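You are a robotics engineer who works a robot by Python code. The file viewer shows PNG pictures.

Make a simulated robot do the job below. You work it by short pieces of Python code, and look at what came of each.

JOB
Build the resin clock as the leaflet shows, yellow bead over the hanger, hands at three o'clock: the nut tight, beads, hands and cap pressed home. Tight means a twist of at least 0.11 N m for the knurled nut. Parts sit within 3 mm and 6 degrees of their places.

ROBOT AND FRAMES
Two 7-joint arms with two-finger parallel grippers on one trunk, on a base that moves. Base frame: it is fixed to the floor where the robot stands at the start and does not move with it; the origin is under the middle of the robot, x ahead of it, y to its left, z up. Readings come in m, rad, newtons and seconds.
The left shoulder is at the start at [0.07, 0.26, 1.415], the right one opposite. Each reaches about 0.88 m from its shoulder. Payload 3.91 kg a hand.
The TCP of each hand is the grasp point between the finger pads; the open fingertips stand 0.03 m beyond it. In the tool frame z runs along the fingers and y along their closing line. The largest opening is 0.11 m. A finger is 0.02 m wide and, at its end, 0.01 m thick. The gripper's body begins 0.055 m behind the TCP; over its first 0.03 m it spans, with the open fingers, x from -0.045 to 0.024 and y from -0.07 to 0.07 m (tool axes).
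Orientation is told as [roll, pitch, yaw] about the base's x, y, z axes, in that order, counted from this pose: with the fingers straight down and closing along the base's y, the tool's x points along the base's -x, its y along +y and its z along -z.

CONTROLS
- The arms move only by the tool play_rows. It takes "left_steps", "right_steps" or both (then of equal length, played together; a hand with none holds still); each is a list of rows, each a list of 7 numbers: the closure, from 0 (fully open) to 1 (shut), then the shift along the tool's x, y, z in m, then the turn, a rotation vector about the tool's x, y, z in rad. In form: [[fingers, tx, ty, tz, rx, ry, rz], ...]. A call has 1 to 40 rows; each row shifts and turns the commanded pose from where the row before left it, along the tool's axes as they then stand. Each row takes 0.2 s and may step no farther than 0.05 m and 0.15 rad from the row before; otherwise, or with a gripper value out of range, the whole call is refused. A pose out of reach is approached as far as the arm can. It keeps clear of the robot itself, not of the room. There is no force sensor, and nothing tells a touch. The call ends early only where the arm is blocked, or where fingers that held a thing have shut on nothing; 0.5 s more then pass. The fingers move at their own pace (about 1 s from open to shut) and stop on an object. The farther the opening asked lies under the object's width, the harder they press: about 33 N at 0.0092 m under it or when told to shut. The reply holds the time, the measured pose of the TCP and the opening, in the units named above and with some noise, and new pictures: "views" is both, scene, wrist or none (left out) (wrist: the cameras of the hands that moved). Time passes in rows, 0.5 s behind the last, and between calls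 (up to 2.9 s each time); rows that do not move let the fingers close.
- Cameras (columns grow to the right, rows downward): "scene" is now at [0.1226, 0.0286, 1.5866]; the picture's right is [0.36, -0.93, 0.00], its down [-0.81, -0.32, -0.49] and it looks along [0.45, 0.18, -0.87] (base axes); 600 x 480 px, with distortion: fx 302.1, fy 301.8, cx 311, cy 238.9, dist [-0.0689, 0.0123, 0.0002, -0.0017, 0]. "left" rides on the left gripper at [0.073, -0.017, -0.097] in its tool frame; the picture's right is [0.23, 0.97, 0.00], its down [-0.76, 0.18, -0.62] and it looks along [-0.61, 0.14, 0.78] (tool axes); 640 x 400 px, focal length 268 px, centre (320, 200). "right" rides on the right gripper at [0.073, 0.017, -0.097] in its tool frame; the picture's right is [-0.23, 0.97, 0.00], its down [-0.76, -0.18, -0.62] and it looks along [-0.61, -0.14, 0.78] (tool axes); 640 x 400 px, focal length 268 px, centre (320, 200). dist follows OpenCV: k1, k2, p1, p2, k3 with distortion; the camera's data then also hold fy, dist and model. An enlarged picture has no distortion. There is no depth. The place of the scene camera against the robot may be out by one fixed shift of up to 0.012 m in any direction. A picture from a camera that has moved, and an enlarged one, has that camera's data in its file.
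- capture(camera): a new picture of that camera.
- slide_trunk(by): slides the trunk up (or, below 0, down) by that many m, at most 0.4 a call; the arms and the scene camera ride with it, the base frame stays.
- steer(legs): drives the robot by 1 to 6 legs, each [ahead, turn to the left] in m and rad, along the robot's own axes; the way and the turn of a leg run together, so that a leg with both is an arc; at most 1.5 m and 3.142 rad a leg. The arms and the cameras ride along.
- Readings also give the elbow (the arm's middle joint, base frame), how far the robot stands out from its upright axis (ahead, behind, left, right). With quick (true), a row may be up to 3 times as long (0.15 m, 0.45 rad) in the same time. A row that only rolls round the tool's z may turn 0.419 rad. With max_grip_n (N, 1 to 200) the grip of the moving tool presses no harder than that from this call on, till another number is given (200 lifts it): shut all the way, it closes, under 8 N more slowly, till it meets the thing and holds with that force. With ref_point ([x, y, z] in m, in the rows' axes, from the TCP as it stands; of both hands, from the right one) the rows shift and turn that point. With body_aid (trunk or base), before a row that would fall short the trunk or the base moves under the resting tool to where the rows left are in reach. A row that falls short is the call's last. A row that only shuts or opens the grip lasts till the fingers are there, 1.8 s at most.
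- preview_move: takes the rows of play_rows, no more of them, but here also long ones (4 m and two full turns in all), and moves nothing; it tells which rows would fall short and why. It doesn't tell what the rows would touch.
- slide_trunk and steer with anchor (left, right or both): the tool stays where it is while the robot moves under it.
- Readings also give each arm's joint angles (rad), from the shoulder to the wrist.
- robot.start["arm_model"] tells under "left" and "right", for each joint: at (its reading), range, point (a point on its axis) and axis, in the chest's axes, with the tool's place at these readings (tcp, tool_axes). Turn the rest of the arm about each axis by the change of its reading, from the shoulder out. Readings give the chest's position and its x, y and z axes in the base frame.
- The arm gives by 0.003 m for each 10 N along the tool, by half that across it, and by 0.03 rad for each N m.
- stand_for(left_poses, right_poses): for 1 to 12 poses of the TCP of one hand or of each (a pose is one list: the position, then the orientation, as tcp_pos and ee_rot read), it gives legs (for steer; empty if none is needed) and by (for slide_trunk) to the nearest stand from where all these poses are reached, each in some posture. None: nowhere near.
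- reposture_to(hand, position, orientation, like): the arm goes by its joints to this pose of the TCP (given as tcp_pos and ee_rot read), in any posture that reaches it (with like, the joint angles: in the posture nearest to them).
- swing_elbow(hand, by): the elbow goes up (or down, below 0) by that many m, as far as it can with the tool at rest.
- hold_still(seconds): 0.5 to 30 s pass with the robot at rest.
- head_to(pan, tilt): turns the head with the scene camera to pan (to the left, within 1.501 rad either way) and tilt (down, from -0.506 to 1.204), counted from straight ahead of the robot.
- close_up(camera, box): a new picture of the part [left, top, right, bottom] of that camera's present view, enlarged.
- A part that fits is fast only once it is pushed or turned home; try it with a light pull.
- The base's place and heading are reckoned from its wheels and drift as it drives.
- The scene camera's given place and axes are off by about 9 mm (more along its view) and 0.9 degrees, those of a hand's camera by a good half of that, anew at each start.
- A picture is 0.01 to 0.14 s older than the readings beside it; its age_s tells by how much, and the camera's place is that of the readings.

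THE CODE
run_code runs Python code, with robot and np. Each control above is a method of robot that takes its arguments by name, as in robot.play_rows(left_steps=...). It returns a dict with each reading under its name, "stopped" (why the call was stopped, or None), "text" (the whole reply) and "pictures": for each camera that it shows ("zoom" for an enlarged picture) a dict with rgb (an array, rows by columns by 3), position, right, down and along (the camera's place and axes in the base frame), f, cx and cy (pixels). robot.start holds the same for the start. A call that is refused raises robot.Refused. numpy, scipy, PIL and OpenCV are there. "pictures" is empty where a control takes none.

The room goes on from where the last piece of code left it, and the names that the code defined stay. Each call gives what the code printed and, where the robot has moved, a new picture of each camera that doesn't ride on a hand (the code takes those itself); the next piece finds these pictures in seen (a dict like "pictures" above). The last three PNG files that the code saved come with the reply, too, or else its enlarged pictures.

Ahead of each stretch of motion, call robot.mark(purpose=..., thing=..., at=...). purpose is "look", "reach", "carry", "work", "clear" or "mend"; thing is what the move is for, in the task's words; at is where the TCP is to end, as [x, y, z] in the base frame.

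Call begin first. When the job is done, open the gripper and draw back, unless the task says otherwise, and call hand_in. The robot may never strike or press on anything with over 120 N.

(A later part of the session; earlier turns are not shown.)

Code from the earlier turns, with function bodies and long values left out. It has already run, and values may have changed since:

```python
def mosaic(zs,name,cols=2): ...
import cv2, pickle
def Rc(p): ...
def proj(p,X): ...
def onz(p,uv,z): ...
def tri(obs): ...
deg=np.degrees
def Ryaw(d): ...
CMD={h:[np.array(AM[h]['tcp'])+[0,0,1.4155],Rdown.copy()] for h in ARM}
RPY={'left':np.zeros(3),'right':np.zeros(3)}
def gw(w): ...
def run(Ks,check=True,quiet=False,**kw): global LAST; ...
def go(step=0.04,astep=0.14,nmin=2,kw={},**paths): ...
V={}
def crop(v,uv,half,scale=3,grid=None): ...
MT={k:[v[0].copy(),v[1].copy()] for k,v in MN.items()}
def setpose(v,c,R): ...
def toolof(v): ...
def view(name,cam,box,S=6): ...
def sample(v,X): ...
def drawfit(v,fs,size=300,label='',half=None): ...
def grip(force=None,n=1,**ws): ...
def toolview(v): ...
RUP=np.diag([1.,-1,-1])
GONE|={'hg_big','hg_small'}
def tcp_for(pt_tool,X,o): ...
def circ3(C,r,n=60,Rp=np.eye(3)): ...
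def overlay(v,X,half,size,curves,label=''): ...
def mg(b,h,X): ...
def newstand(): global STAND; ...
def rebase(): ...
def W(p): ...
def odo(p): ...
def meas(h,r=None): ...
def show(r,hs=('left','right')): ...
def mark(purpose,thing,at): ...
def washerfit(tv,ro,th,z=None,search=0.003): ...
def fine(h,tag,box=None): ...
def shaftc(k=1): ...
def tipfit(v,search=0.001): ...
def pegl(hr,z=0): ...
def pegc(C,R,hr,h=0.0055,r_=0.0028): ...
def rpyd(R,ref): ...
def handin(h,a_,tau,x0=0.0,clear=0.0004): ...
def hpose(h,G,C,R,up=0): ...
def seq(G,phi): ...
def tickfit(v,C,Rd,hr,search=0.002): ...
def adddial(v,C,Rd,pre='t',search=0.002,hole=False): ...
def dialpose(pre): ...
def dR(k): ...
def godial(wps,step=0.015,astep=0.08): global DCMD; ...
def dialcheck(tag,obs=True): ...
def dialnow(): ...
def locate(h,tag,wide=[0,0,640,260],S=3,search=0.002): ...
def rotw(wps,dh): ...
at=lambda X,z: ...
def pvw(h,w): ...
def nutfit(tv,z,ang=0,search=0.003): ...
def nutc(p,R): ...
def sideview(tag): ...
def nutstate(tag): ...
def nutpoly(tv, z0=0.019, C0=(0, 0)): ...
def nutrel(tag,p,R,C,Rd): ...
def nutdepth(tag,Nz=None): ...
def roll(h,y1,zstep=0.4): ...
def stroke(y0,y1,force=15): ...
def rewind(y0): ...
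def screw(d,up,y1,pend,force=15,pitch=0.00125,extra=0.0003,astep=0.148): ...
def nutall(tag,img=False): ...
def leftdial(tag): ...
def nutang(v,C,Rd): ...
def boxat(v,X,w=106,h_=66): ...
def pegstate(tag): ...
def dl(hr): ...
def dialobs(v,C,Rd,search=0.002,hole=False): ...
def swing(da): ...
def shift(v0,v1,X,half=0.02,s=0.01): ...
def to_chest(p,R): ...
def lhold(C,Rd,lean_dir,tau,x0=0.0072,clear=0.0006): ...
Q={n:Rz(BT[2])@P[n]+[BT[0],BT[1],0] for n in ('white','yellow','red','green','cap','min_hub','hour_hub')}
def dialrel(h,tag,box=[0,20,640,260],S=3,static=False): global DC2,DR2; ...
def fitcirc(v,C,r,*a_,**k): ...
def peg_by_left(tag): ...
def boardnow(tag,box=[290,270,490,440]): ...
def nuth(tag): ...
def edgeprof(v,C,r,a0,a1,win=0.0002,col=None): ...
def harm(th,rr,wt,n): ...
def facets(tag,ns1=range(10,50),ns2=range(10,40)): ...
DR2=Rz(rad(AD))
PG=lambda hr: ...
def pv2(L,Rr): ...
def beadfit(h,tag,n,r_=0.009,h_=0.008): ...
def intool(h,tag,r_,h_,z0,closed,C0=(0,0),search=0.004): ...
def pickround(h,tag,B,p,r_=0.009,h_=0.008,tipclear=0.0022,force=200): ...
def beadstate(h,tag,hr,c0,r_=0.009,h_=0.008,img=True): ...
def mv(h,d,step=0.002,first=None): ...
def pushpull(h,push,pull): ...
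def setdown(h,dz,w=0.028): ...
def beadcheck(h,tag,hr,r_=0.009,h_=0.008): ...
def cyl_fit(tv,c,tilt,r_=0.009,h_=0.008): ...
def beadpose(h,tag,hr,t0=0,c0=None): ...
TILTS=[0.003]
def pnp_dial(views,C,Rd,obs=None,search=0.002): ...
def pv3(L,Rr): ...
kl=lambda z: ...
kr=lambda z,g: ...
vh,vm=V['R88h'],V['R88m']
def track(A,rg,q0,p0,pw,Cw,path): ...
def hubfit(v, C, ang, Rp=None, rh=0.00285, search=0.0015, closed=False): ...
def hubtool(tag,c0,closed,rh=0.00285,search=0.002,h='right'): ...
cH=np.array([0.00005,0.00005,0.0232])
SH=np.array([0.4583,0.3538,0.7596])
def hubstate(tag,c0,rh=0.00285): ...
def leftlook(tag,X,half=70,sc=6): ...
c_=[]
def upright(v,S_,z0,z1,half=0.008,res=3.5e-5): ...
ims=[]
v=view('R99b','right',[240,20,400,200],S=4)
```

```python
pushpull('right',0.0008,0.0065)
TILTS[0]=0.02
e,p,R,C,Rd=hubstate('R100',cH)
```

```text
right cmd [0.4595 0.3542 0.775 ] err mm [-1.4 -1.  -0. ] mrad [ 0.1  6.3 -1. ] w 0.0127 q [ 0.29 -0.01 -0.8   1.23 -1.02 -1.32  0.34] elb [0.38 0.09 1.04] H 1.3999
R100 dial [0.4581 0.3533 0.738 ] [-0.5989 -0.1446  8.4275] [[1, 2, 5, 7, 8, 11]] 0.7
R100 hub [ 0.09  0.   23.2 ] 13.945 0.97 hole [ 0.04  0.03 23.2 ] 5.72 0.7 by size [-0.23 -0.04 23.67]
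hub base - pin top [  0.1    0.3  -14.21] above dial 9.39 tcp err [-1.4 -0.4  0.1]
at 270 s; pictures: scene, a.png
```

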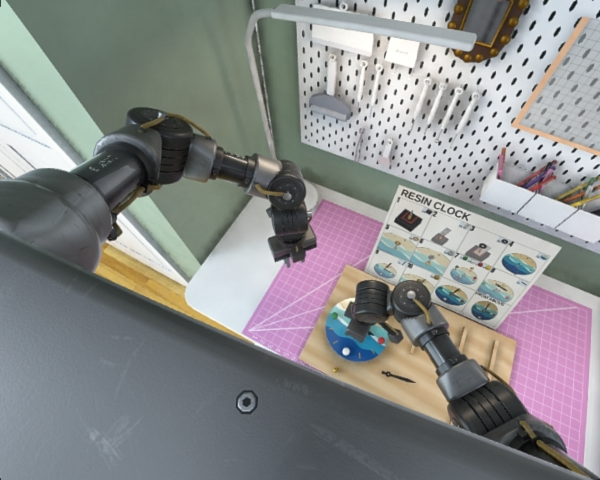

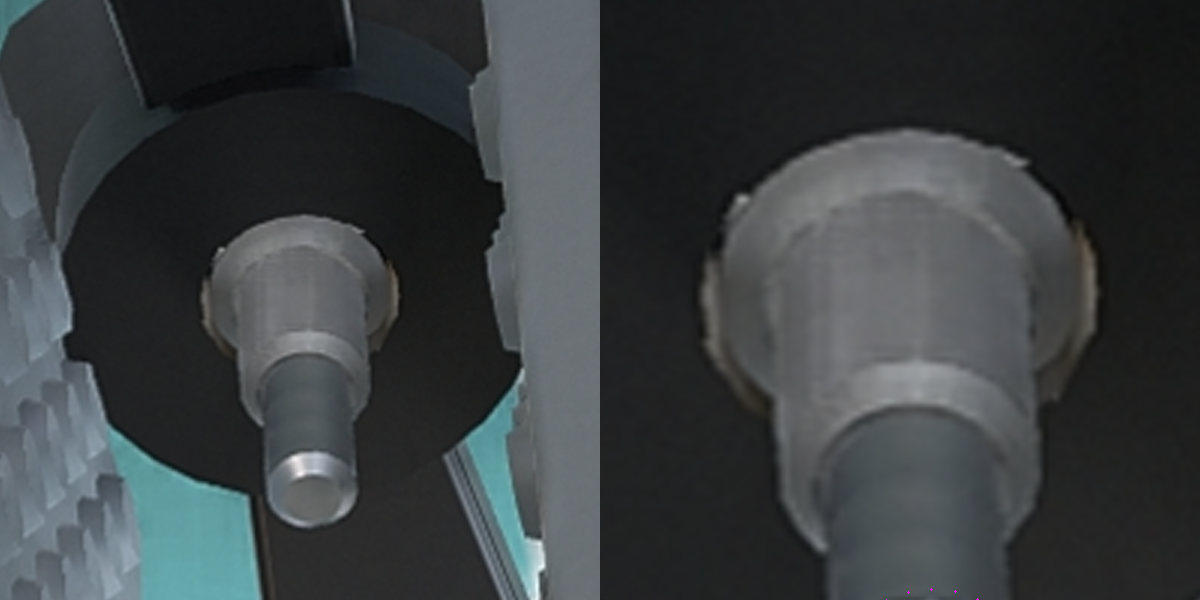

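```python
mark('clear','hour hand',CMD['right'][0]-[0,0,0.0027])
setdown('right',0.0027,0.026)
TILTS[0]=0.003
p,R,C,Rd=dialrel('right','R101')
vb=view('R101b','right',[240,20,400,200],S=4);setpose(vb,V['R101w']['position'],Rc(V['R101w']))
S_=C+Rd@[-0.00025,0,0]
im1=overlay(vb,S_+Rd@[0,-0.02,0.0113],330,500,[np.array([S_+Rd@[0,-s,0.0113] for s in np.linspace(0,0.07,36)])])
Mh=onz(vm,(595,210),0.7132);Mt=onz(vm,(22,340),0.709);am=deg(np.arctan2(*(Mt-Mh)[1::-1]));print(Mh,am,Q['min_hub'])
Mh=at((Mh+Q['min_hub'])/2,0.7131)
pr=CMD['right'][0].copy()
mark('reach','minute hand',at(Mh,0.7355))
go(right=[(pr+[0,-0.001,0.018],None,None),([0.432,0.27,0.789],105,None),(at(Mh,0.768),am+180,None),(at(Mh,0.754),am+180,None)],step=0.035)
v=view('R102','right',[230,0,390,200],S=4);p,R=toolof(v);print(p-CMD['right'][0])
mosaic([im1,v['rgb']],'a.png',2)
```

```text
right cmd [0.4595 0.3542 0.7723] err mm [-1.5  0.6  1.6] mrad [-6.1  1.  -0.2] w 0.0258 q [ 0.3  -0.01 -0.82  1.22 -1.01 -1.32  0.34] elb [0.38 0.1  1.04] H 1.4
R101 dial [0.458  0.3543 0.7359] [ 0.0069 -0.0196  8.4431] [[1, 2, 5, 7, 11]] 0.4
[0.4144 0.2207 0.7132] -69.38783275465116 [0.4144 0.2202 0.7108]
right cmd [0.4144 0.2205 0.754 ] err mm [-1.4  0.7  0.3] mrad [-3.8 -3.6 -3.8] w 0.0258 q [ 0.05  0.28 -0.75  1.57 -0.98 -1.3   0.08] elb [ 0.32 -0.03  1.03] H 1.3992
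[-0.0014  0.0009  0.0006]
at 273 s; pictures: scene, a.png
```

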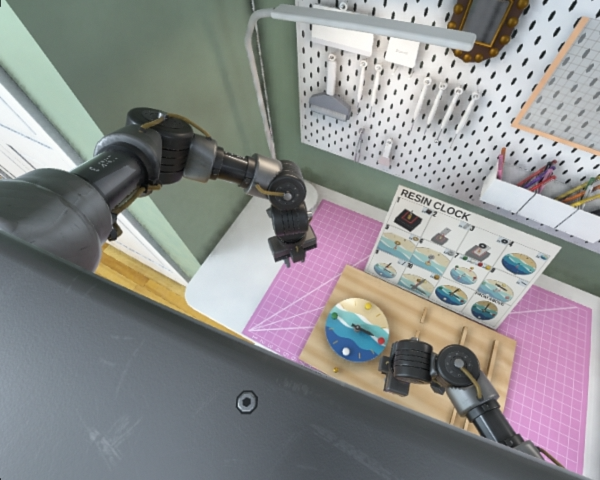

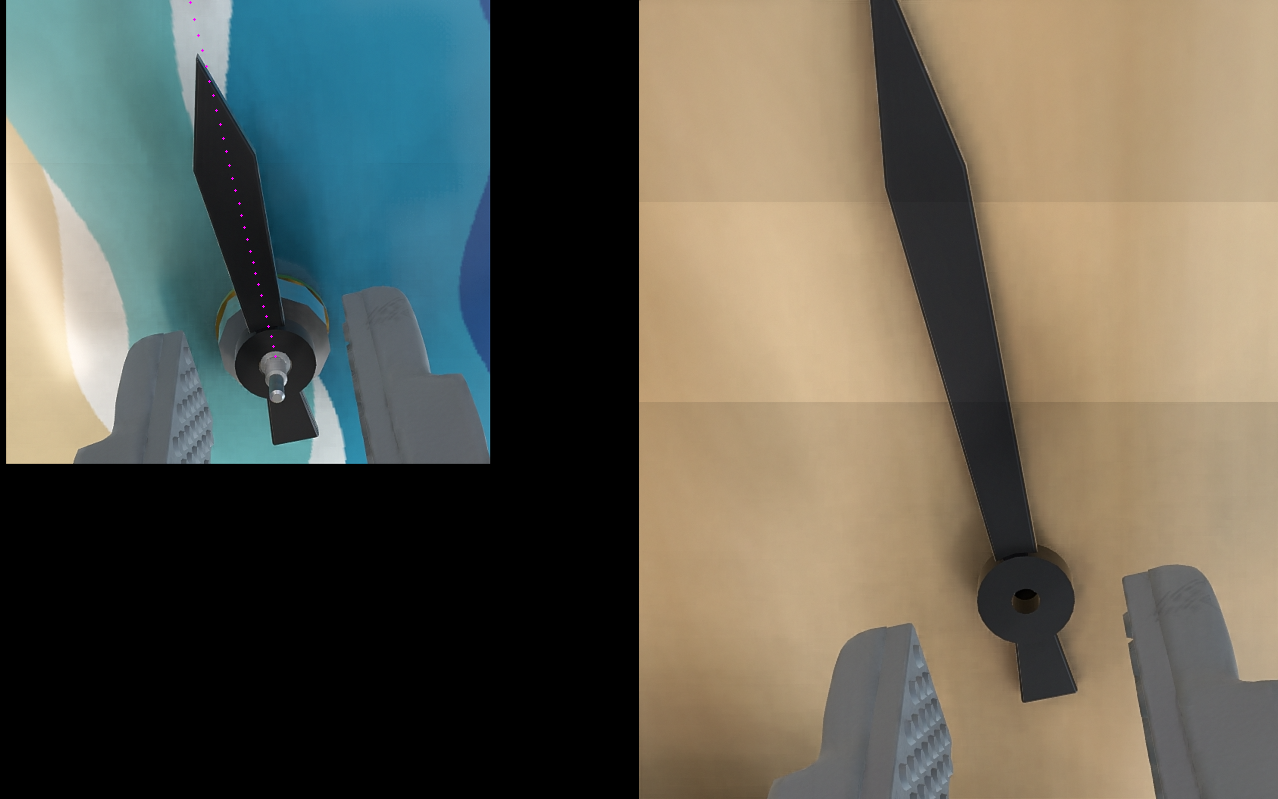

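```python
v=V['R102'];v2=view('R102f','right',[276,118,382,184]);setpose(v2,v['position'],Rc(v))
C0=onz(v,(387,601),0.7132)
f,g=hubfit(v2,C0,am,rh=0.002,search=0.0005);print(f['C'],2000*f['r'],f['inl'],g['C'],2000*g['r'],g['inl'])
X=(onz(v,(246,187),0.7103)+onz(v,(327,166),0.7103))/2;d=X-f['C'];am=deg(np.arctan2(d[1],d[0]));print(np.linalg.norm(d[:2]),am)
for a_,b_ in zip([(152,268),(219,336),(725,133),(770,206),(595,210)],[(327,166),(246,187),(438,692),(383,702),(387,601)]): print(tri([(vm,a_),(v,b_)]))
mosaic([drawfit(v2,[f,g],500,half=110)],'a.png',1)
```

```text
[0.4137 0.2202 0.7132] 13.956069424852975 1.0 [0.4138 0.2202 0.7132] 4.030551845624505 0.7888888888888889
0.05415678094397253 -70.08008958015914
(array([0.4281, 0.1678, 0.7118]), [np.float64(0.0005147093713890336), np.float64(0.0005147093713890479)])
(array([0.437 , 0.1709, 0.7118]), [np.float64(0.00047306818419355645), np.float64(0.00047306818419359743)])
(array([0.404 , 0.2359, 0.7115]), [np.float64(0.0004199504800675698), np.float64(0.0004199504800676989)])
(array([0.4122, 0.2386, 0.7118]), [np.float64(0.00047939477840048324), np.float64(0.0004793947784003472)])
(array([0.414 , 0.2205, 0.7131]), [np.float64(0.0004273096527403724), np.float64(0.00042730965274029813)])
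at 273 s; pictures: a.png
```

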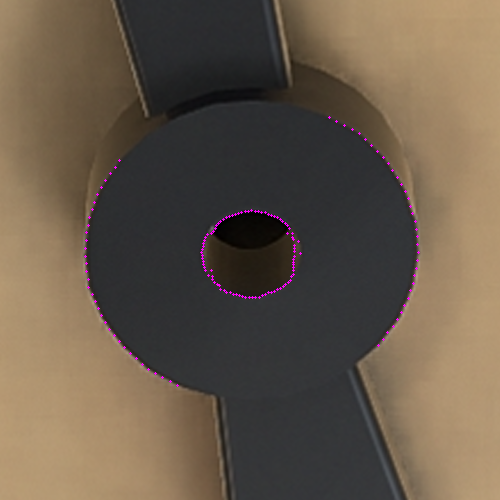

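```python
e=p-CMD['right'][0]
T=at(f['C'],0.7130+0.0230)-e*[1,1,1]
go(right=[(T+[0,0,0.010],am+180.2,None),(T,am+180.2,None)],step=0.007)
c=hubtool('R103',[0,0,0.0232],False,rh=0.002,search=0.003)
```

```text
right cmd [0.4151 0.2193 0.7354] err mm [-2.7 -0.7  0.4] mrad [-7.4 -2.8 -4. ] w 0.0258 q [ 0.08  0.3  -0.86  1.51 -0.85 -1.23  0.04] elb [ 0.33 -0.04  1.04] H 1.3992
R103 hub [-1.14 -1.88 23.2 ] 13.969 0.96 hole [-1.14 -1.91 23.2 ] 4.026 0.82 by size [-1.31 -1.93 23.47]
at 274 s; pictures: scene, a.png
```

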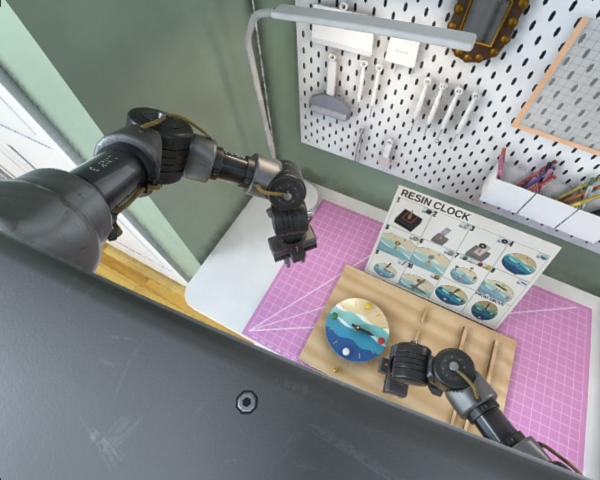

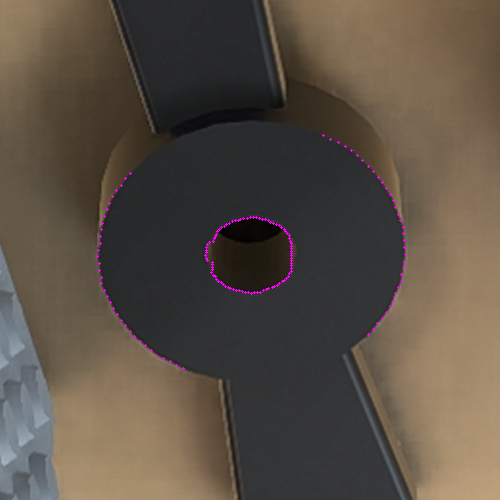

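```python
Rt=CMD['right'][1];pp=CMD['right'][0]+Rt@[-0.0009,-0.0015,0.0]
k=lambda g:np.r_[pp,RPY['right'],g]
run({'right':np.array([k(gw(0.022)),k(1.0)])},max_grip_n=200)
cM=hubtool('R104',[0,0,0.0232],True,rh=0.002,search=0.0015)
v=view('R104b','right',[230,0,390,200],S=4);mosaic([v['rgb']],'b.png',1)
```

```text
right cmd [0.4162 0.2207 0.7354] err mm [-1.7 -0.1  1. ] mrad [-3.1 -2.9 -6.2] w 0.0127 q [ 0.08  0.3  -0.85  1.51 -0.85 -1.23  0.04] elb [ 0.33 -0.04  1.03] H 1.3992
R104 hub [-0.32  0.19 23.2 ] 13.975 0.92 hole [-0.33  0.21 23.2 ] 4.049 0.9 by size [-0.46  0.18 23.41]
at 275 s; pictures: scene, a.png, b.png
```

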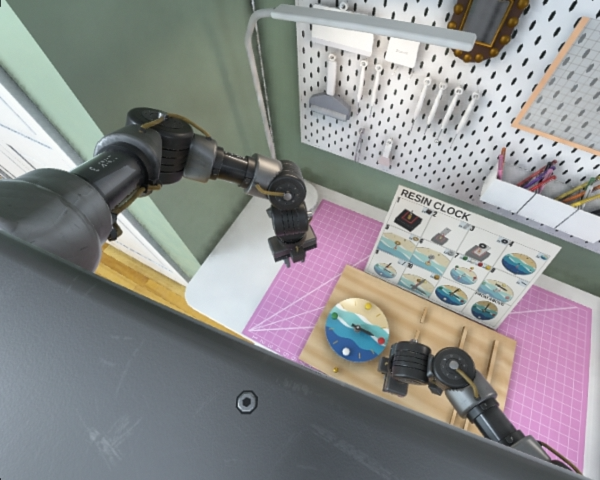

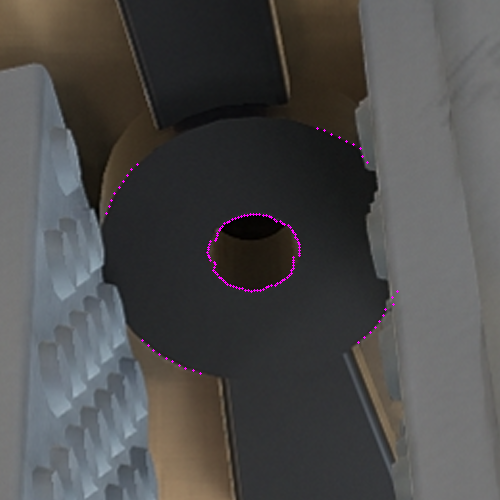

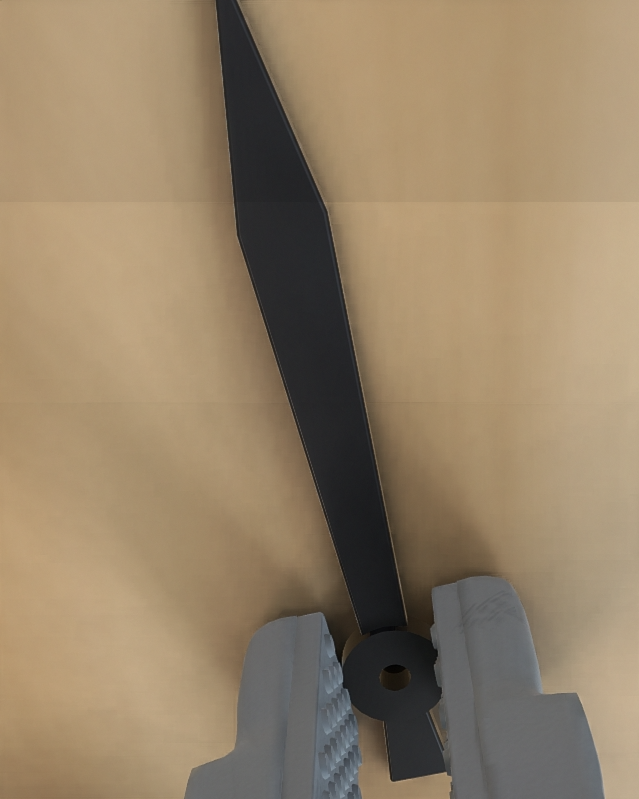

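```python
cM=np.array([-0.00035,0.00019,0.02325])
tv=toolview(V['R104b']);X=(onz(tv,(237,235),cM[2]+0.002)+onz(tv,(328,212),cM[2]+0.002))/2;aM=deg(np.arctan2((X-cM)[1],(X-cM)[0]));print(X-cM,aM)
dang=deg(np.arctan2(DR2[1,0],DR2[0,0]));ym=dang+0.6+180+aM
SH=np.array([0.4579,0.3544,0.7596])
T=tcp_for(cM+[0,0,0.0045],SH+[0,0,0.003],ym);pp=CMD['right'][0].copy()
print(ym,deg(np.arctan2(*(Ryaw(ym)@(X-cM))[1::-1])))
wp=[(at(pp,0.765),113,None),([0.43,0.275,0.798],150,None),(at(T-[0.003,0.009,0],0.802),ym-2,None),(T,ym,None)]
mark('carry','minute hand',at(T,0.7775));GONE.add('min_hub')
go(right=wp)
e,p,R,C,Rd=hubstate('R105',cM,0.002)
mosaic([V['R105w']['rgb']],'b.png',1)
```

```text
[0.0543 0.0003 0.002 ] 0.33871788274642206
189.38185633233144 9.043138449585008
right cmd [0.4582 0.3546 0.7904] err mm [-1.1 -1.2  0.7] mrad [-1.3 -5.8 -1.3] w 0.0126 q [ 0.25 -0.03 -0.72  1.29 -1.1  -1.42 -1.23] elb [0.36 0.1  1.04] H 1.3992
R105 dial [0.4584 0.354  0.7356] [ 0.1018 -0.0266  8.4135] [[2, 4, 5, 8, 10, 11]] 0.7
R105 hub [-0.37  0.12 23.25] 13.932 0.71 hole [-0.36  0.15 23.25] 4.107 0.81 by size [-0.73  0.07 23.84]
hub base - pin top [-1.14 -0.45  4.36] above dial 27.96 tcp err [-1.  -0.9  0.9]
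at 279 s; pictures: scene, a.png, b.png
```

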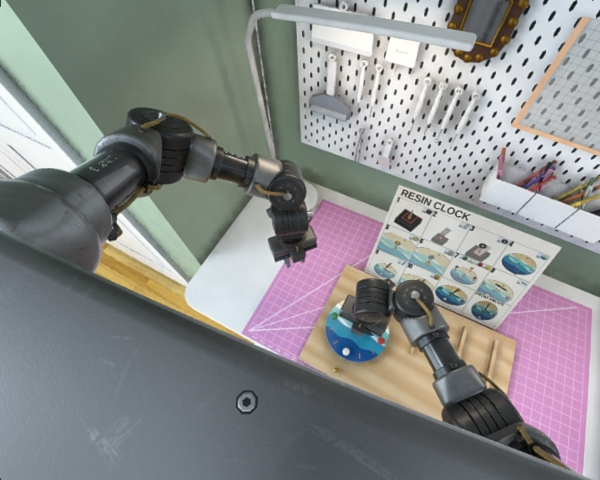

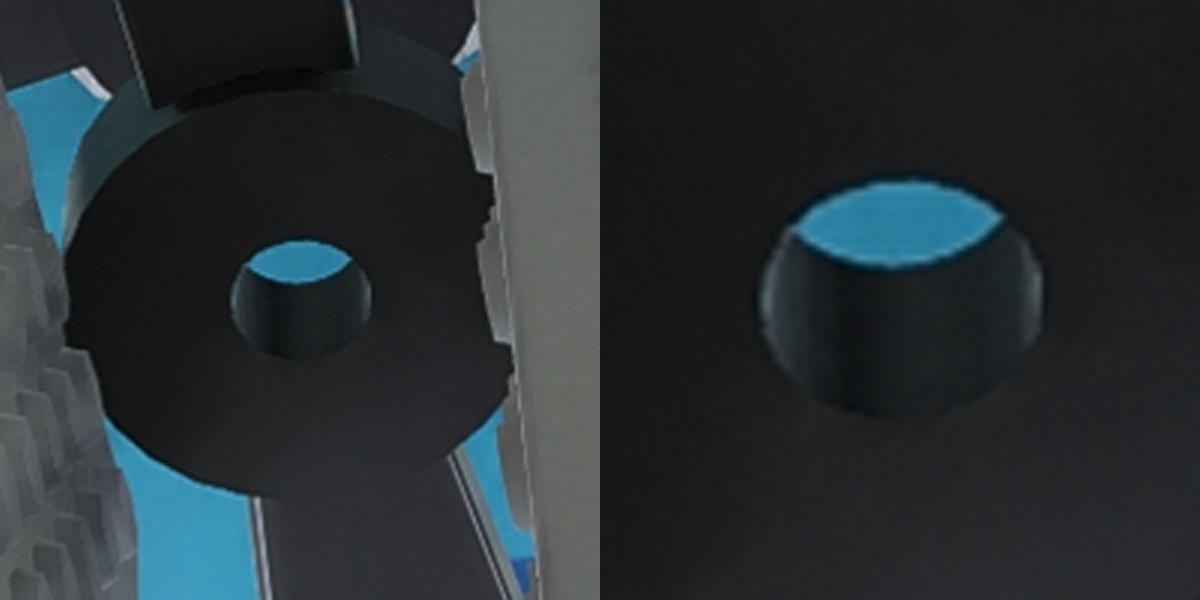

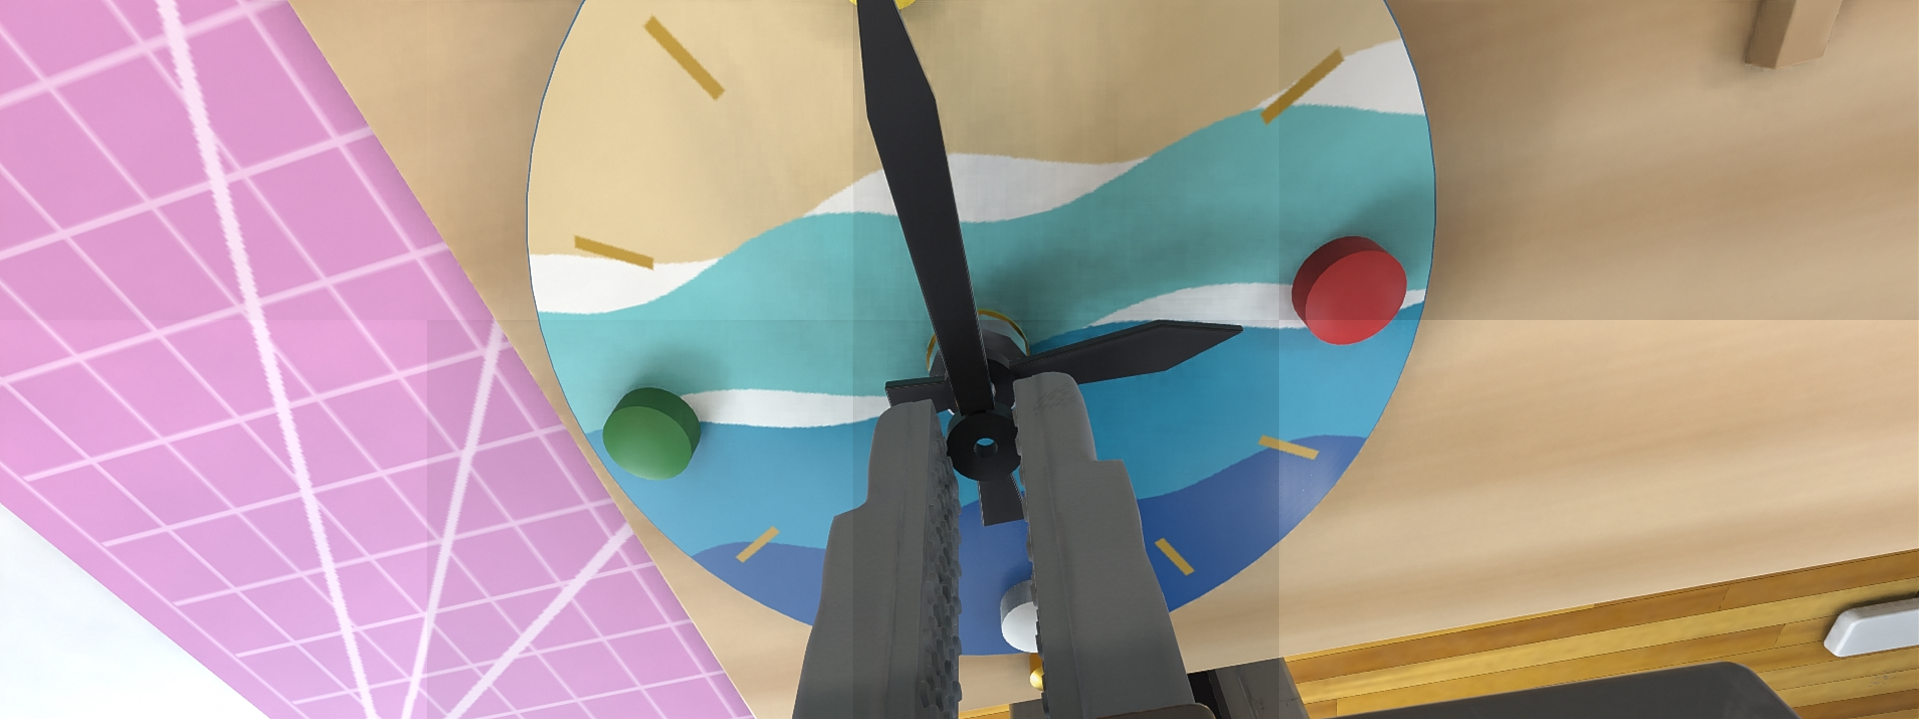

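```python
cM=np.array([-0.00037,0.00013,0.02325])
mv('right',[0.001,0.0006,-0.004],step=0.0025)
e,p,R,C,Rd=hubstate('R106',cM,0.002)
```

```text
right cmd [0.4592 0.3552 0.7864] err mm [-1.8 -0.6  1.1] mrad [-1.1 -6.2 -1.3] w 0.0126 q [ 0.26 -0.02 -0.74  1.28 -1.07 -1.4  -1.23] elb [0.37 0.1  1.04] H 1.3993
R106 dial [0.4585 0.3538 0.7355] [ 0.0419 -0.0503  8.4009] [[2, 4, 5, 8, 10, 11]] 0.7
R106 hub [-0.36  0.09 23.25] 13.951 0.76 hole [-0.35  0.1  23.25] 4.107 0.82 by size [-0.62  0.05 23.67]
hub base - pin top [-0.93  0.65  0.85] above dial 24.45 tcp err [-1.7 -0.6  1.3]
at 280 s; pictures: scene, a.png
```

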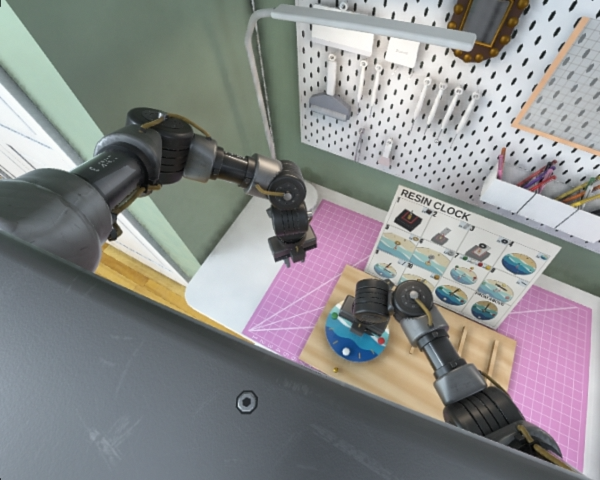

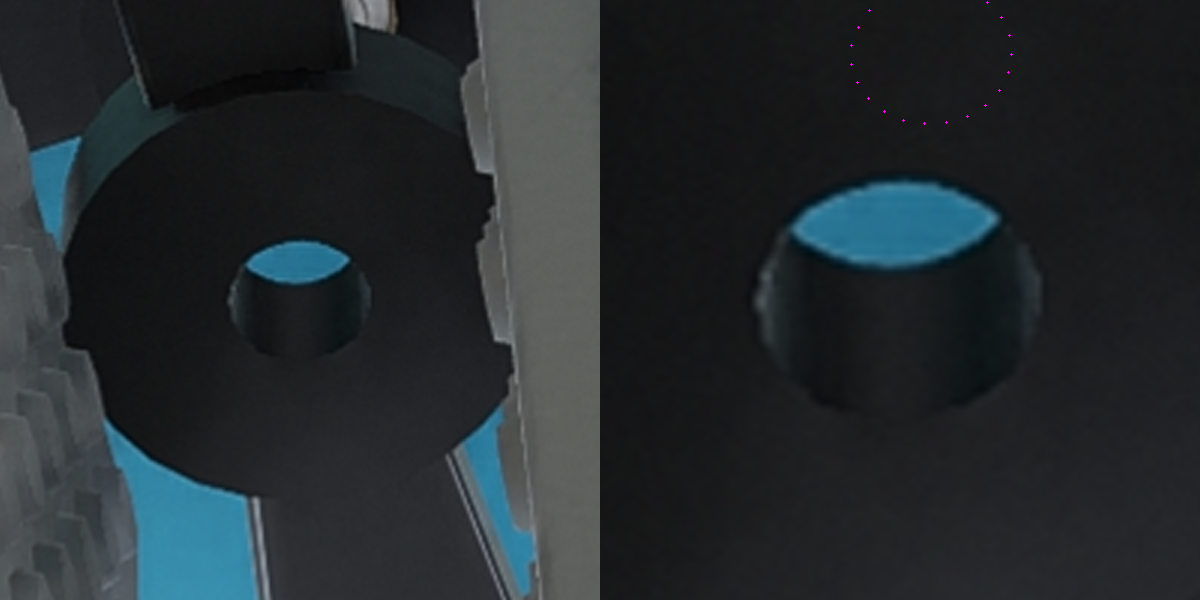

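```python
mv('right',[0.0008,-0.0004,-0.0046],step=0.002,first=-0.0004)
e,p,R,C,Rd=hubstate('R107',cM,0.002)
```

```text
right cmd [0.46   0.3548 0.7818] err mm [-1.7 -1.2  1.7] mrad [-1.4 -6.4 -1.5] w 0.0126 q [ 0.27 -0.01 -0.77  1.26 -1.04 -1.37 -1.23] elb [0.37 0.09 1.04] H 1.4005
R107 dial [0.4581 0.3538 0.7362] [ 0.0563 -0.0642  8.3571] [[2, 4, 5, 8, 10, 11]] 0.9
R107 hub [-0.37  0.1  23.25] 13.949 0.87 hole [-0.69  0.24 23.25] 3.927 0.48 by size [-0.8   0.12 23.68]
hub base - pin top [-0.03 -0.13 -4.03] above dial 19.57 tcp err [-2.  -1.   1.7]
at 282 s; pictures: scene, a.png
```

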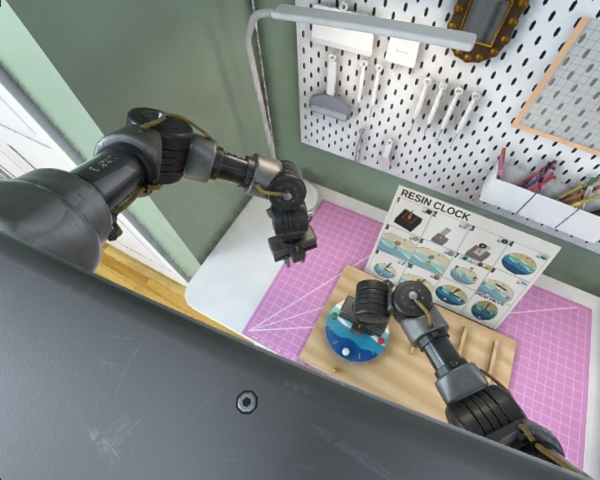

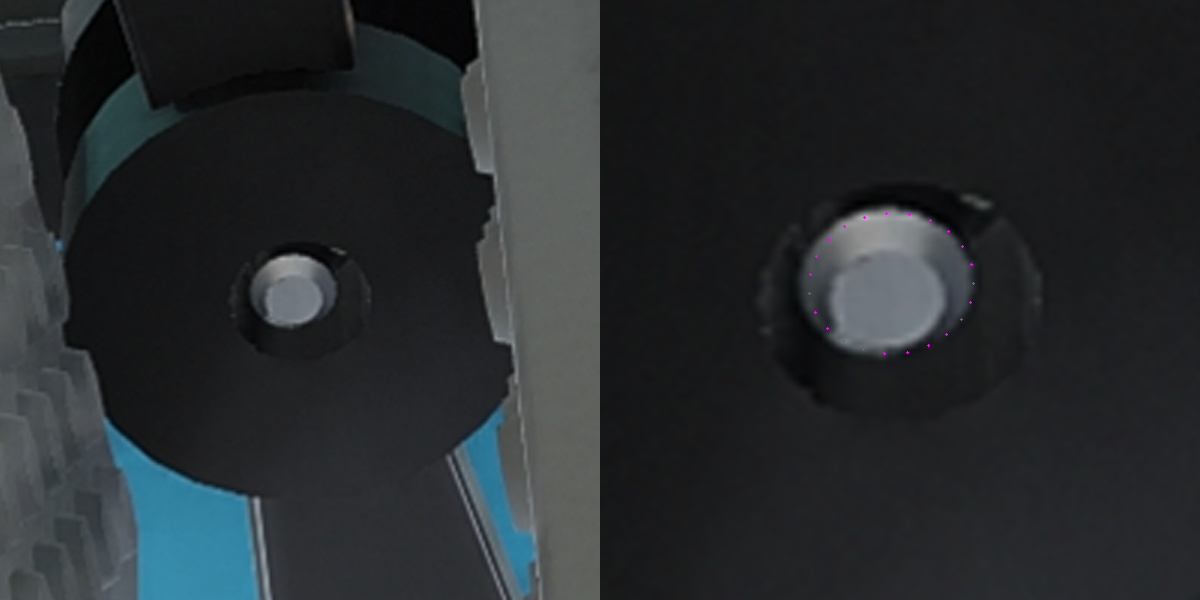

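```python
mark('work','minute hand',CMD['right'][0]-[0,0,0.0055])
mv('right',[0.0,0.0002,-0.003],step=0.0018)
e,p,R,C,Rd=hubstate('R108',cM,0.002)
if e[2]<-0.006 and np.linalg.norm(e[:2]-[0,0.0001])<0.0007:
    mv('right',[-e[0]*0.6,-(e[1]-0.0001)*0.6,-(e[2]+0.0236-0.0141)-0.0036],step=0.0018)
    e,p,R,C,Rd=hubstate('R109',cM,0.002)
    v=view('R109b','right',[230,0,390,200],S=4);mosaic([v['rgb']],'b.png',1)
```

```text
right cmd [0.46   0.355  0.7788] err mm [-1.6 -0.1  2.2] mrad [-1.6 -6.5 -2.4] w 0.0126 q [ 0.28 -0.01 -0.79  1.25 -1.03 -1.36 -1.24] elb [0.38 0.09 1.04] H 1.4005
R108 dial [0.458  0.3544 0.7363] [ 0.0849 -0.0757  8.359 ] [[2, 4, 5, 8, 10, 11]] 0.8
R108 hub [-0.36  0.08 23.25] 13.962 0.87 hole [-0.39  0.09 23.25] 4.115 0.68 by size [-0.58  0.05 23.58]
hub base - pin top [ 0.33  0.42 -6.65] above dial 16.95 tcp err [-1.7 -0.   2.3]
right cmd [0.4598 0.3549 0.7723] err mm [-1.1  0.6  5.9] mrad [-6.  -6.2 -1.5] w 0.0126 q [ 0.29 -0.01 -0.8   1.24 -1.01 -1.35 -1.24] elb [0.38 0.09 1.05] H 1.3999
R109 dial [0.4582 0.355  0.7356] [-0.0877  0.0297  8.3225] [[2, 4, 5, 8, 10, 11]] 0.8
R109 hub [-0.38  0.14 23.25] 13.927 0.87 hole [-0.46  0.15 23.25] 4.031 0.72 by size [-0.81  0.08 23.88]
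hub base - pin top [ 0.49  0.12 -8.74] above dial 14.86 tcp err [-1.2  0.6  5.9]
at 284 s; pictures: scene, a.png, b.png
```

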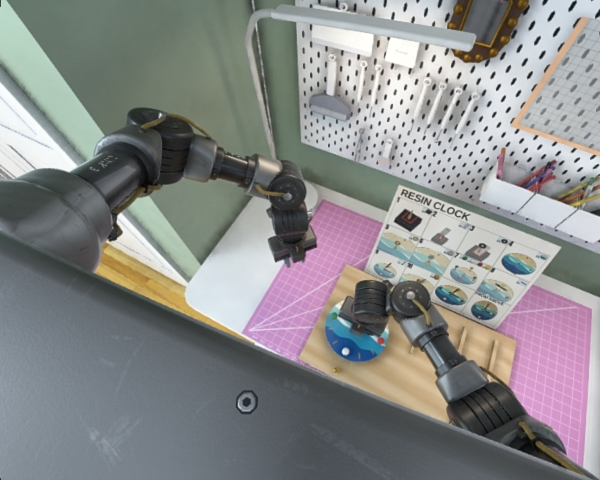

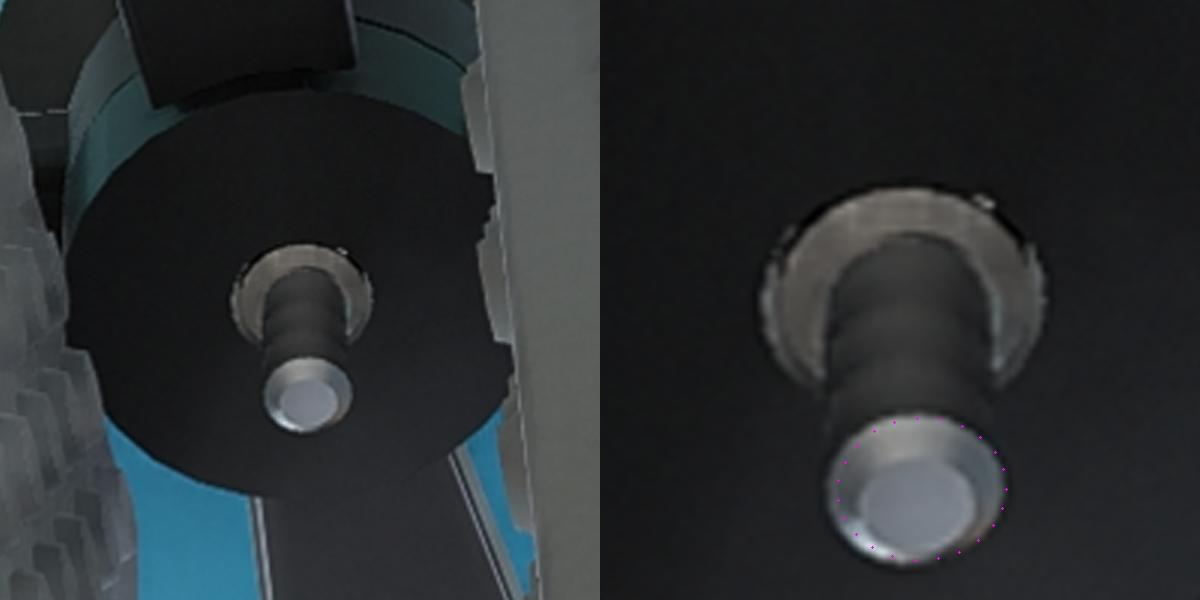

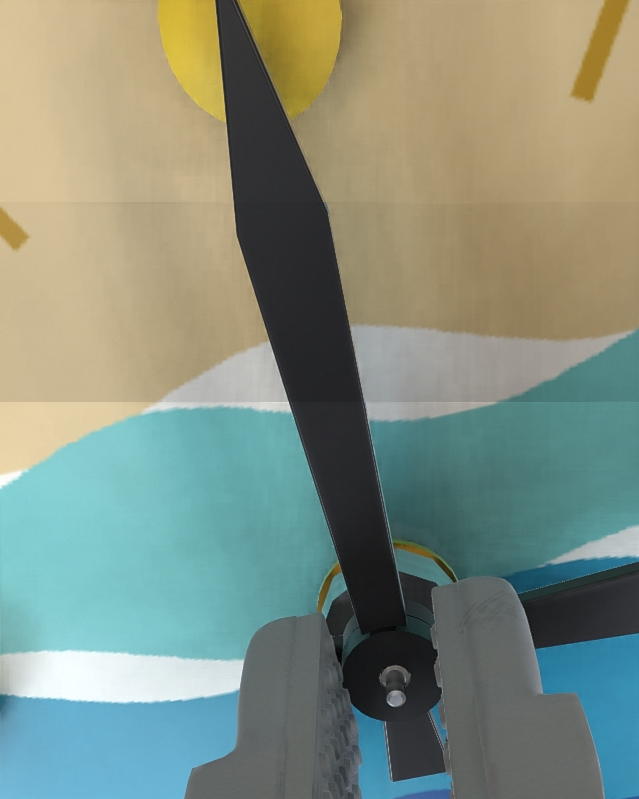

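```python
pushpull('right',0.0007,0.0068)
TILTS[0]=0.02
e,p,R,C,Rd=hubstate('R110',cM,0.002)
```

```text
right cmd [0.4598 0.3549 0.7791] err mm [-1.3 -0.5  0.2] mrad [-6.4  1.7 -2. ] w 0.0127 q [ 0.28 -0.02 -0.78  1.24 -1.03 -1.35 -1.24] elb [0.37 0.1  1.04] H 1.4002
R110 dial [0.4577 0.3545 0.7368] [-0.3374  0.6093  8.3337] [[2, 4, 5, 8, 10, 11]] 0.8
R110 hub [-0.37  0.02 23.25] 13.95 0.95 hole [-0.43  0.03 23.25] 3.979 0.72 by size [-0.67 -0.02 23.68]
hub base - pin top [ 0.42 -0.08 -8.73] above dial 14.87 tcp err [-1.3  0.   0.4]
at 285 s; pictures: scene, a.png
```

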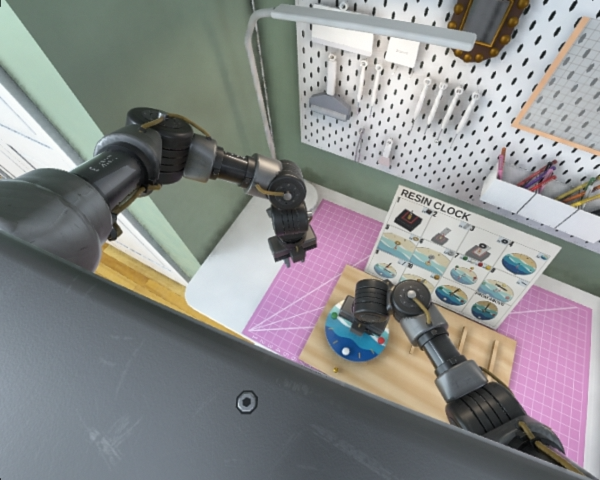

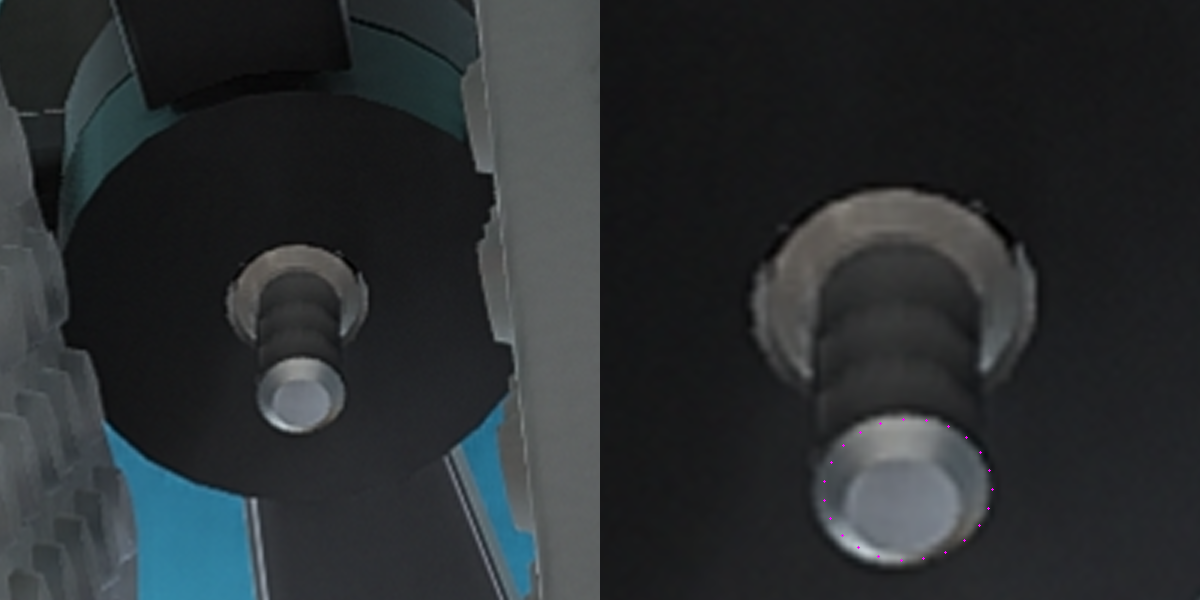

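```python
mark('clear','minute hand',CMD['right'][0]-[0,0,0.002])
setdown('right',0.002,0.026)
TILTS[0]=0.003
p,R,C,Rd=dialrel('right','R111');vf=fine('right','R111',[272,130,378,196])
S_=C+Rd@[-0.00025,0,0]
f,g=hubfit(vf,S_+Rd@[0,0,0.0186],9,rh=0.002,search=0.0008)
pt=fitcirc(vf,S_+Rd@[0,0,0.02375],0.00085,0,False,0.0006,win=0.0002)
print('hub',1000*(f['C']-S_),2000*f['r'],'pin flat',1000*(pt['C']-S_),2000*pt['r'])
im1=drawfit(vf,[f,pt],500,half=130)
Cp=Q['cap'];pr=CMD['right'][0].copy()
wp=[(pr+[-0.001,0,0.016],None,None),([0.385,0.344,0.792],None,None),(at(Cp,0.775),None,None),(at(Cp,0.757),None,None)]
print(pvw('right',wp+[(at(Cp,0.735),None,None)]))
mark('reach','brass cap',at(Cp,0.7365))
go(right=wp,step=0.035)
v=view('R112','right',[276,112,382,178]);p,R=toolof(v);print(p-CMD['right'][0])
mosaic([im1,crop(v,proj(v,Cp),110,3)['rgb']],'a.png',2)
```

```text
right cmd [0.4598 0.3549 0.7771] err mm [-0.4  0.5  2.3] mrad [-5.3  0.9 -1.4] w 0.0267 q [ 0.29 -0.02 -0.79  1.23 -1.03 -1.35 -1.24] elb [0.38 0.09 1.04] H 1.4004
R111 dial [0.458  0.3549 0.7364] [0.0828 0.0462 8.4045] [[2, 4, 8, 10, 11]] 0.8
hub [ 0.0188  0.035  18.6   ] 14.049636332876226 pin flat [ 0.1279  0.1048 23.75  ] 2.3989422502526865
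('ok', None)
right cmd [0.3384 0.3376 0.757 ] err mm [-1.9  0.3  2. ] mrad [-3.8  1.  -0.7] w 0.0267 q [ 0.17  0.06 -1.1   1.41 -0.92 -1.35 -1.03] elb [0.34 0.06 1.03] H 1.4003
[-0.0021  0.0004  0.0022]
at 288 s; pictures: scene, a.png
```

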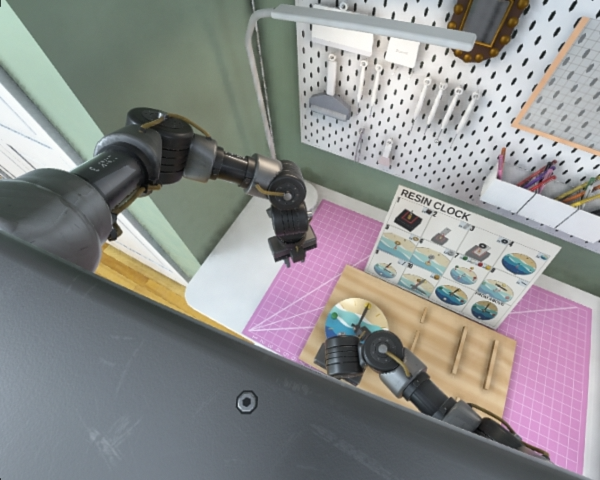

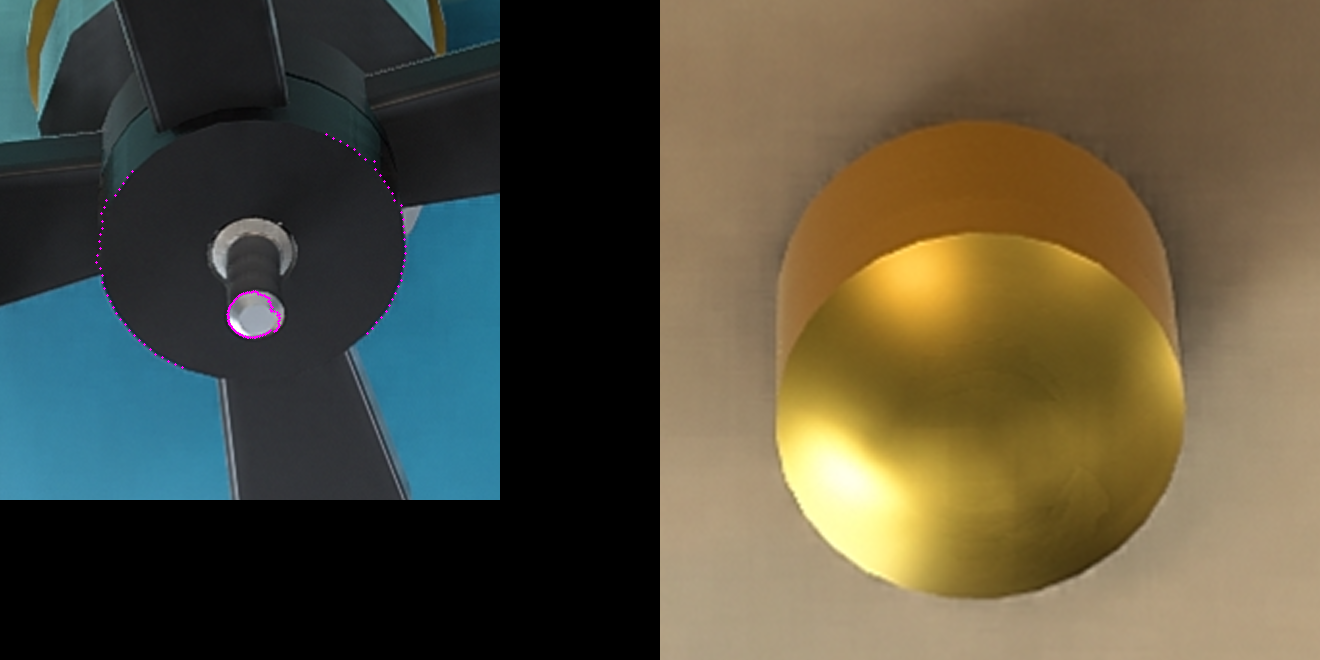

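```python
v=V['R112'];q=crop(v,proj(v,Cp),110,3);C0=onz(q,(980-660,415),0.7170)
ft=fitcirc(v,C0,0.0065,0,False,0.0005,win=0.0003);print(ft['C'],2000*ft['r'],ft['inl'])
d=v['position']-C0;a_=deg(np.arctan2(d[1],d[0]))
fb=fitcirc(v,at(ft['C'],0.7085),ft['r'],0,False,0.0007,arc=[(a_-70,a_+70)],win=0.0003,fixr=True)
d=fb['C']-v['position'];s=(ft['C']-v['position'])[:2]@d[:2]/(d[:2]@d[:2]);hc=ft['C'][2]-(v['position']+s*d)[2];print(fb['C'],fb['inl'],'h',hc)
e=p-CMD['right'][0];T=at(fb['C'],0.7365)-e*[1,1,0.8]
go(right=[(T+[0,0,0.011],None,None),(T,None,None)],step=0.008)
def captool(tag,c0,closed,search=0.002):
    v=fine('right',tag,[272,130,378,196]);tv=toolview(v);cam=tv['position']
    f=fitcirc(tv,c0,0.0065,0,False,search,RUP,arc=[(-60,60),(122,238)] if closed else None,win=0.0003)
    c=cam+(f['C']-cam)*0.0065/f['r']
    b=fitcirc(tv,c+[0,0,hc],0.0065,0,False,0.0008,RUP,arc=[(-40,50)],win=0.0003,fixr=True)
    print(tag,'top',np.round(1000*f['C'],2),round(2000*f['r'],3),round(f['inl'],2),'by size',np.round(1000*c,2),'base',np.round(1000*b['C'],2),round(b['inl'],2))
    mosaic([drawfit(tv,[f,b],500,half=135)],'a.png',1);return c,b['C']
c,b=captool('R113',[0,0,0.028-hc],False,0.003);print(meas('right')[0][2]-0.7085)
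```

```text
[0.3375 0.3381 0.717 ] 13.041053388443041 0.9666666666666667
[0.3373 0.3381 0.7085] 1.0 h 0.008084976811252642
right cmd [0.3394 0.3377 0.7347] err mm [-1.3 -0.5  1.5] mrad [-4.1  0.9 -1. ] w 0.0267 q [ 0.22  0.07 -1.21  1.32 -0.8  -1.25 -1.05] elb [0.35 0.06 1.03] H 1.4004
R113 top [-0.21 -0.64 19.92] 13.06 0.98 by size [ 0.13 -0.58 19.38] base [ 0.1  -0.61 27.46] 1.0
0.027764204829119676
at 290 s; pictures: scene, a.png
```

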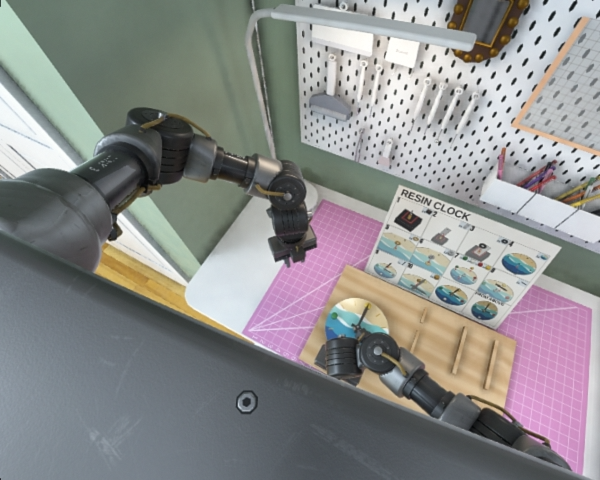

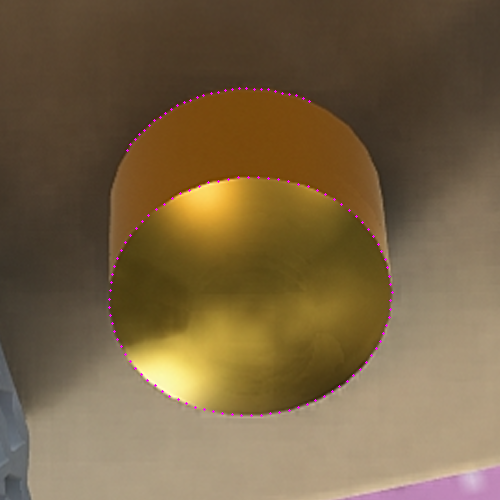

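```python
hc=0.008
grip(200,right=0.0)
c,b=captool('R114',[0,0,0.0196],True,0.0015);print(meas('right')[0][2]-0.7085)
assert abs(b[0])<0.001 and abs(b[2]-0.0276)<0.001
cB=b.copy();SH=np.array([0.4578,0.3548,0.7597])
T=tcp_for(cB,SH+[0,0,0.002],ym)+[0.0014,0.0006,-0.0005];pp=CMD['right'][0].copy()
mark('carry','brass cap',at(T,0.782));GONE.add('cap')
go(right=[(at(pp,0.772),None,None),([0.385,0.344,0.797],None,None),(at(T-[0.008,0.001,0],0.80),None,None),(T,None,None)],step=0.03)
def capstate(tag):
    p,R,C,Rd=dialrel('right',tag);c,b=captool(tag,cB-[0,0,hc],True,0.001)
    cam=MT[V[tag]['mount']][0];b0=cam+(b-cam)*(cB[2]-cam[2])/(b[2]-cam[2])
    S_=C+Rd@[-0.0003,0.00007,0.02375];e=p+R@b0-S_
    print('cap base - pin top',np.round(1000*e,2),'by size',np.round(1000*(p+R@b-S_),2),'tilt',np.round(deg((b-c)[:2]/hc),1),'tcp err',np.round(1000*(p-CMD['right'][0]),1))
    v=V[tag];mosaic([overlay(v,p+R@cB,130,700,[circ3(S_,0.00085,12)])],'a.png',1);return e
e=capstate('R115')
```

```text
right cmd [0.3394 0.3377 0.7347] err mm [-1.3 -0.5  1. ] mrad [-4.   1.3 -2.2] w 0.0118 q [ 0.22  0.07 -1.21  1.32 -0.8  -1.25 -1.05] elb [0.35 0.06 1.03] H 1.4003
R114 top [-0.27 -0.01 19.6 ] 13.089 0.85 by size [ 0.24  0.08 18.81] base [ 0.29  0.06 26.81] 1.0
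0.02722444335223595
right cmd [0.4589 0.3554 0.788 ] err mm [-1.6 -1.   1.3] mrad [-4.9  1.6 -1.1] w 0.0118 q [ 0.27 -0.03 -0.73  1.27 -1.1  -1.4  -1.21] elb [0.37 0.1  1.04] H 1.4002
R115 dial [0.4581 0.3543 0.736 ] [ 0.0561 -0.032   8.3891] [[2, 4, 5, 8, 10, 11]] 0.8
R115 top [ 0.23  0.08 18.81] 12.992 0.9 by size [ 0.18  0.08 18.88] base [ 0.25  0.09 26.88] 0.97
cap base - pin top [-0.11  0.52  2.84] by size [-0.16  0.52  2.77] tilt [0.5 0.1] tcp err [-1.5 -0.5  1.4]
at 293 s; pictures: scene, a.png
```

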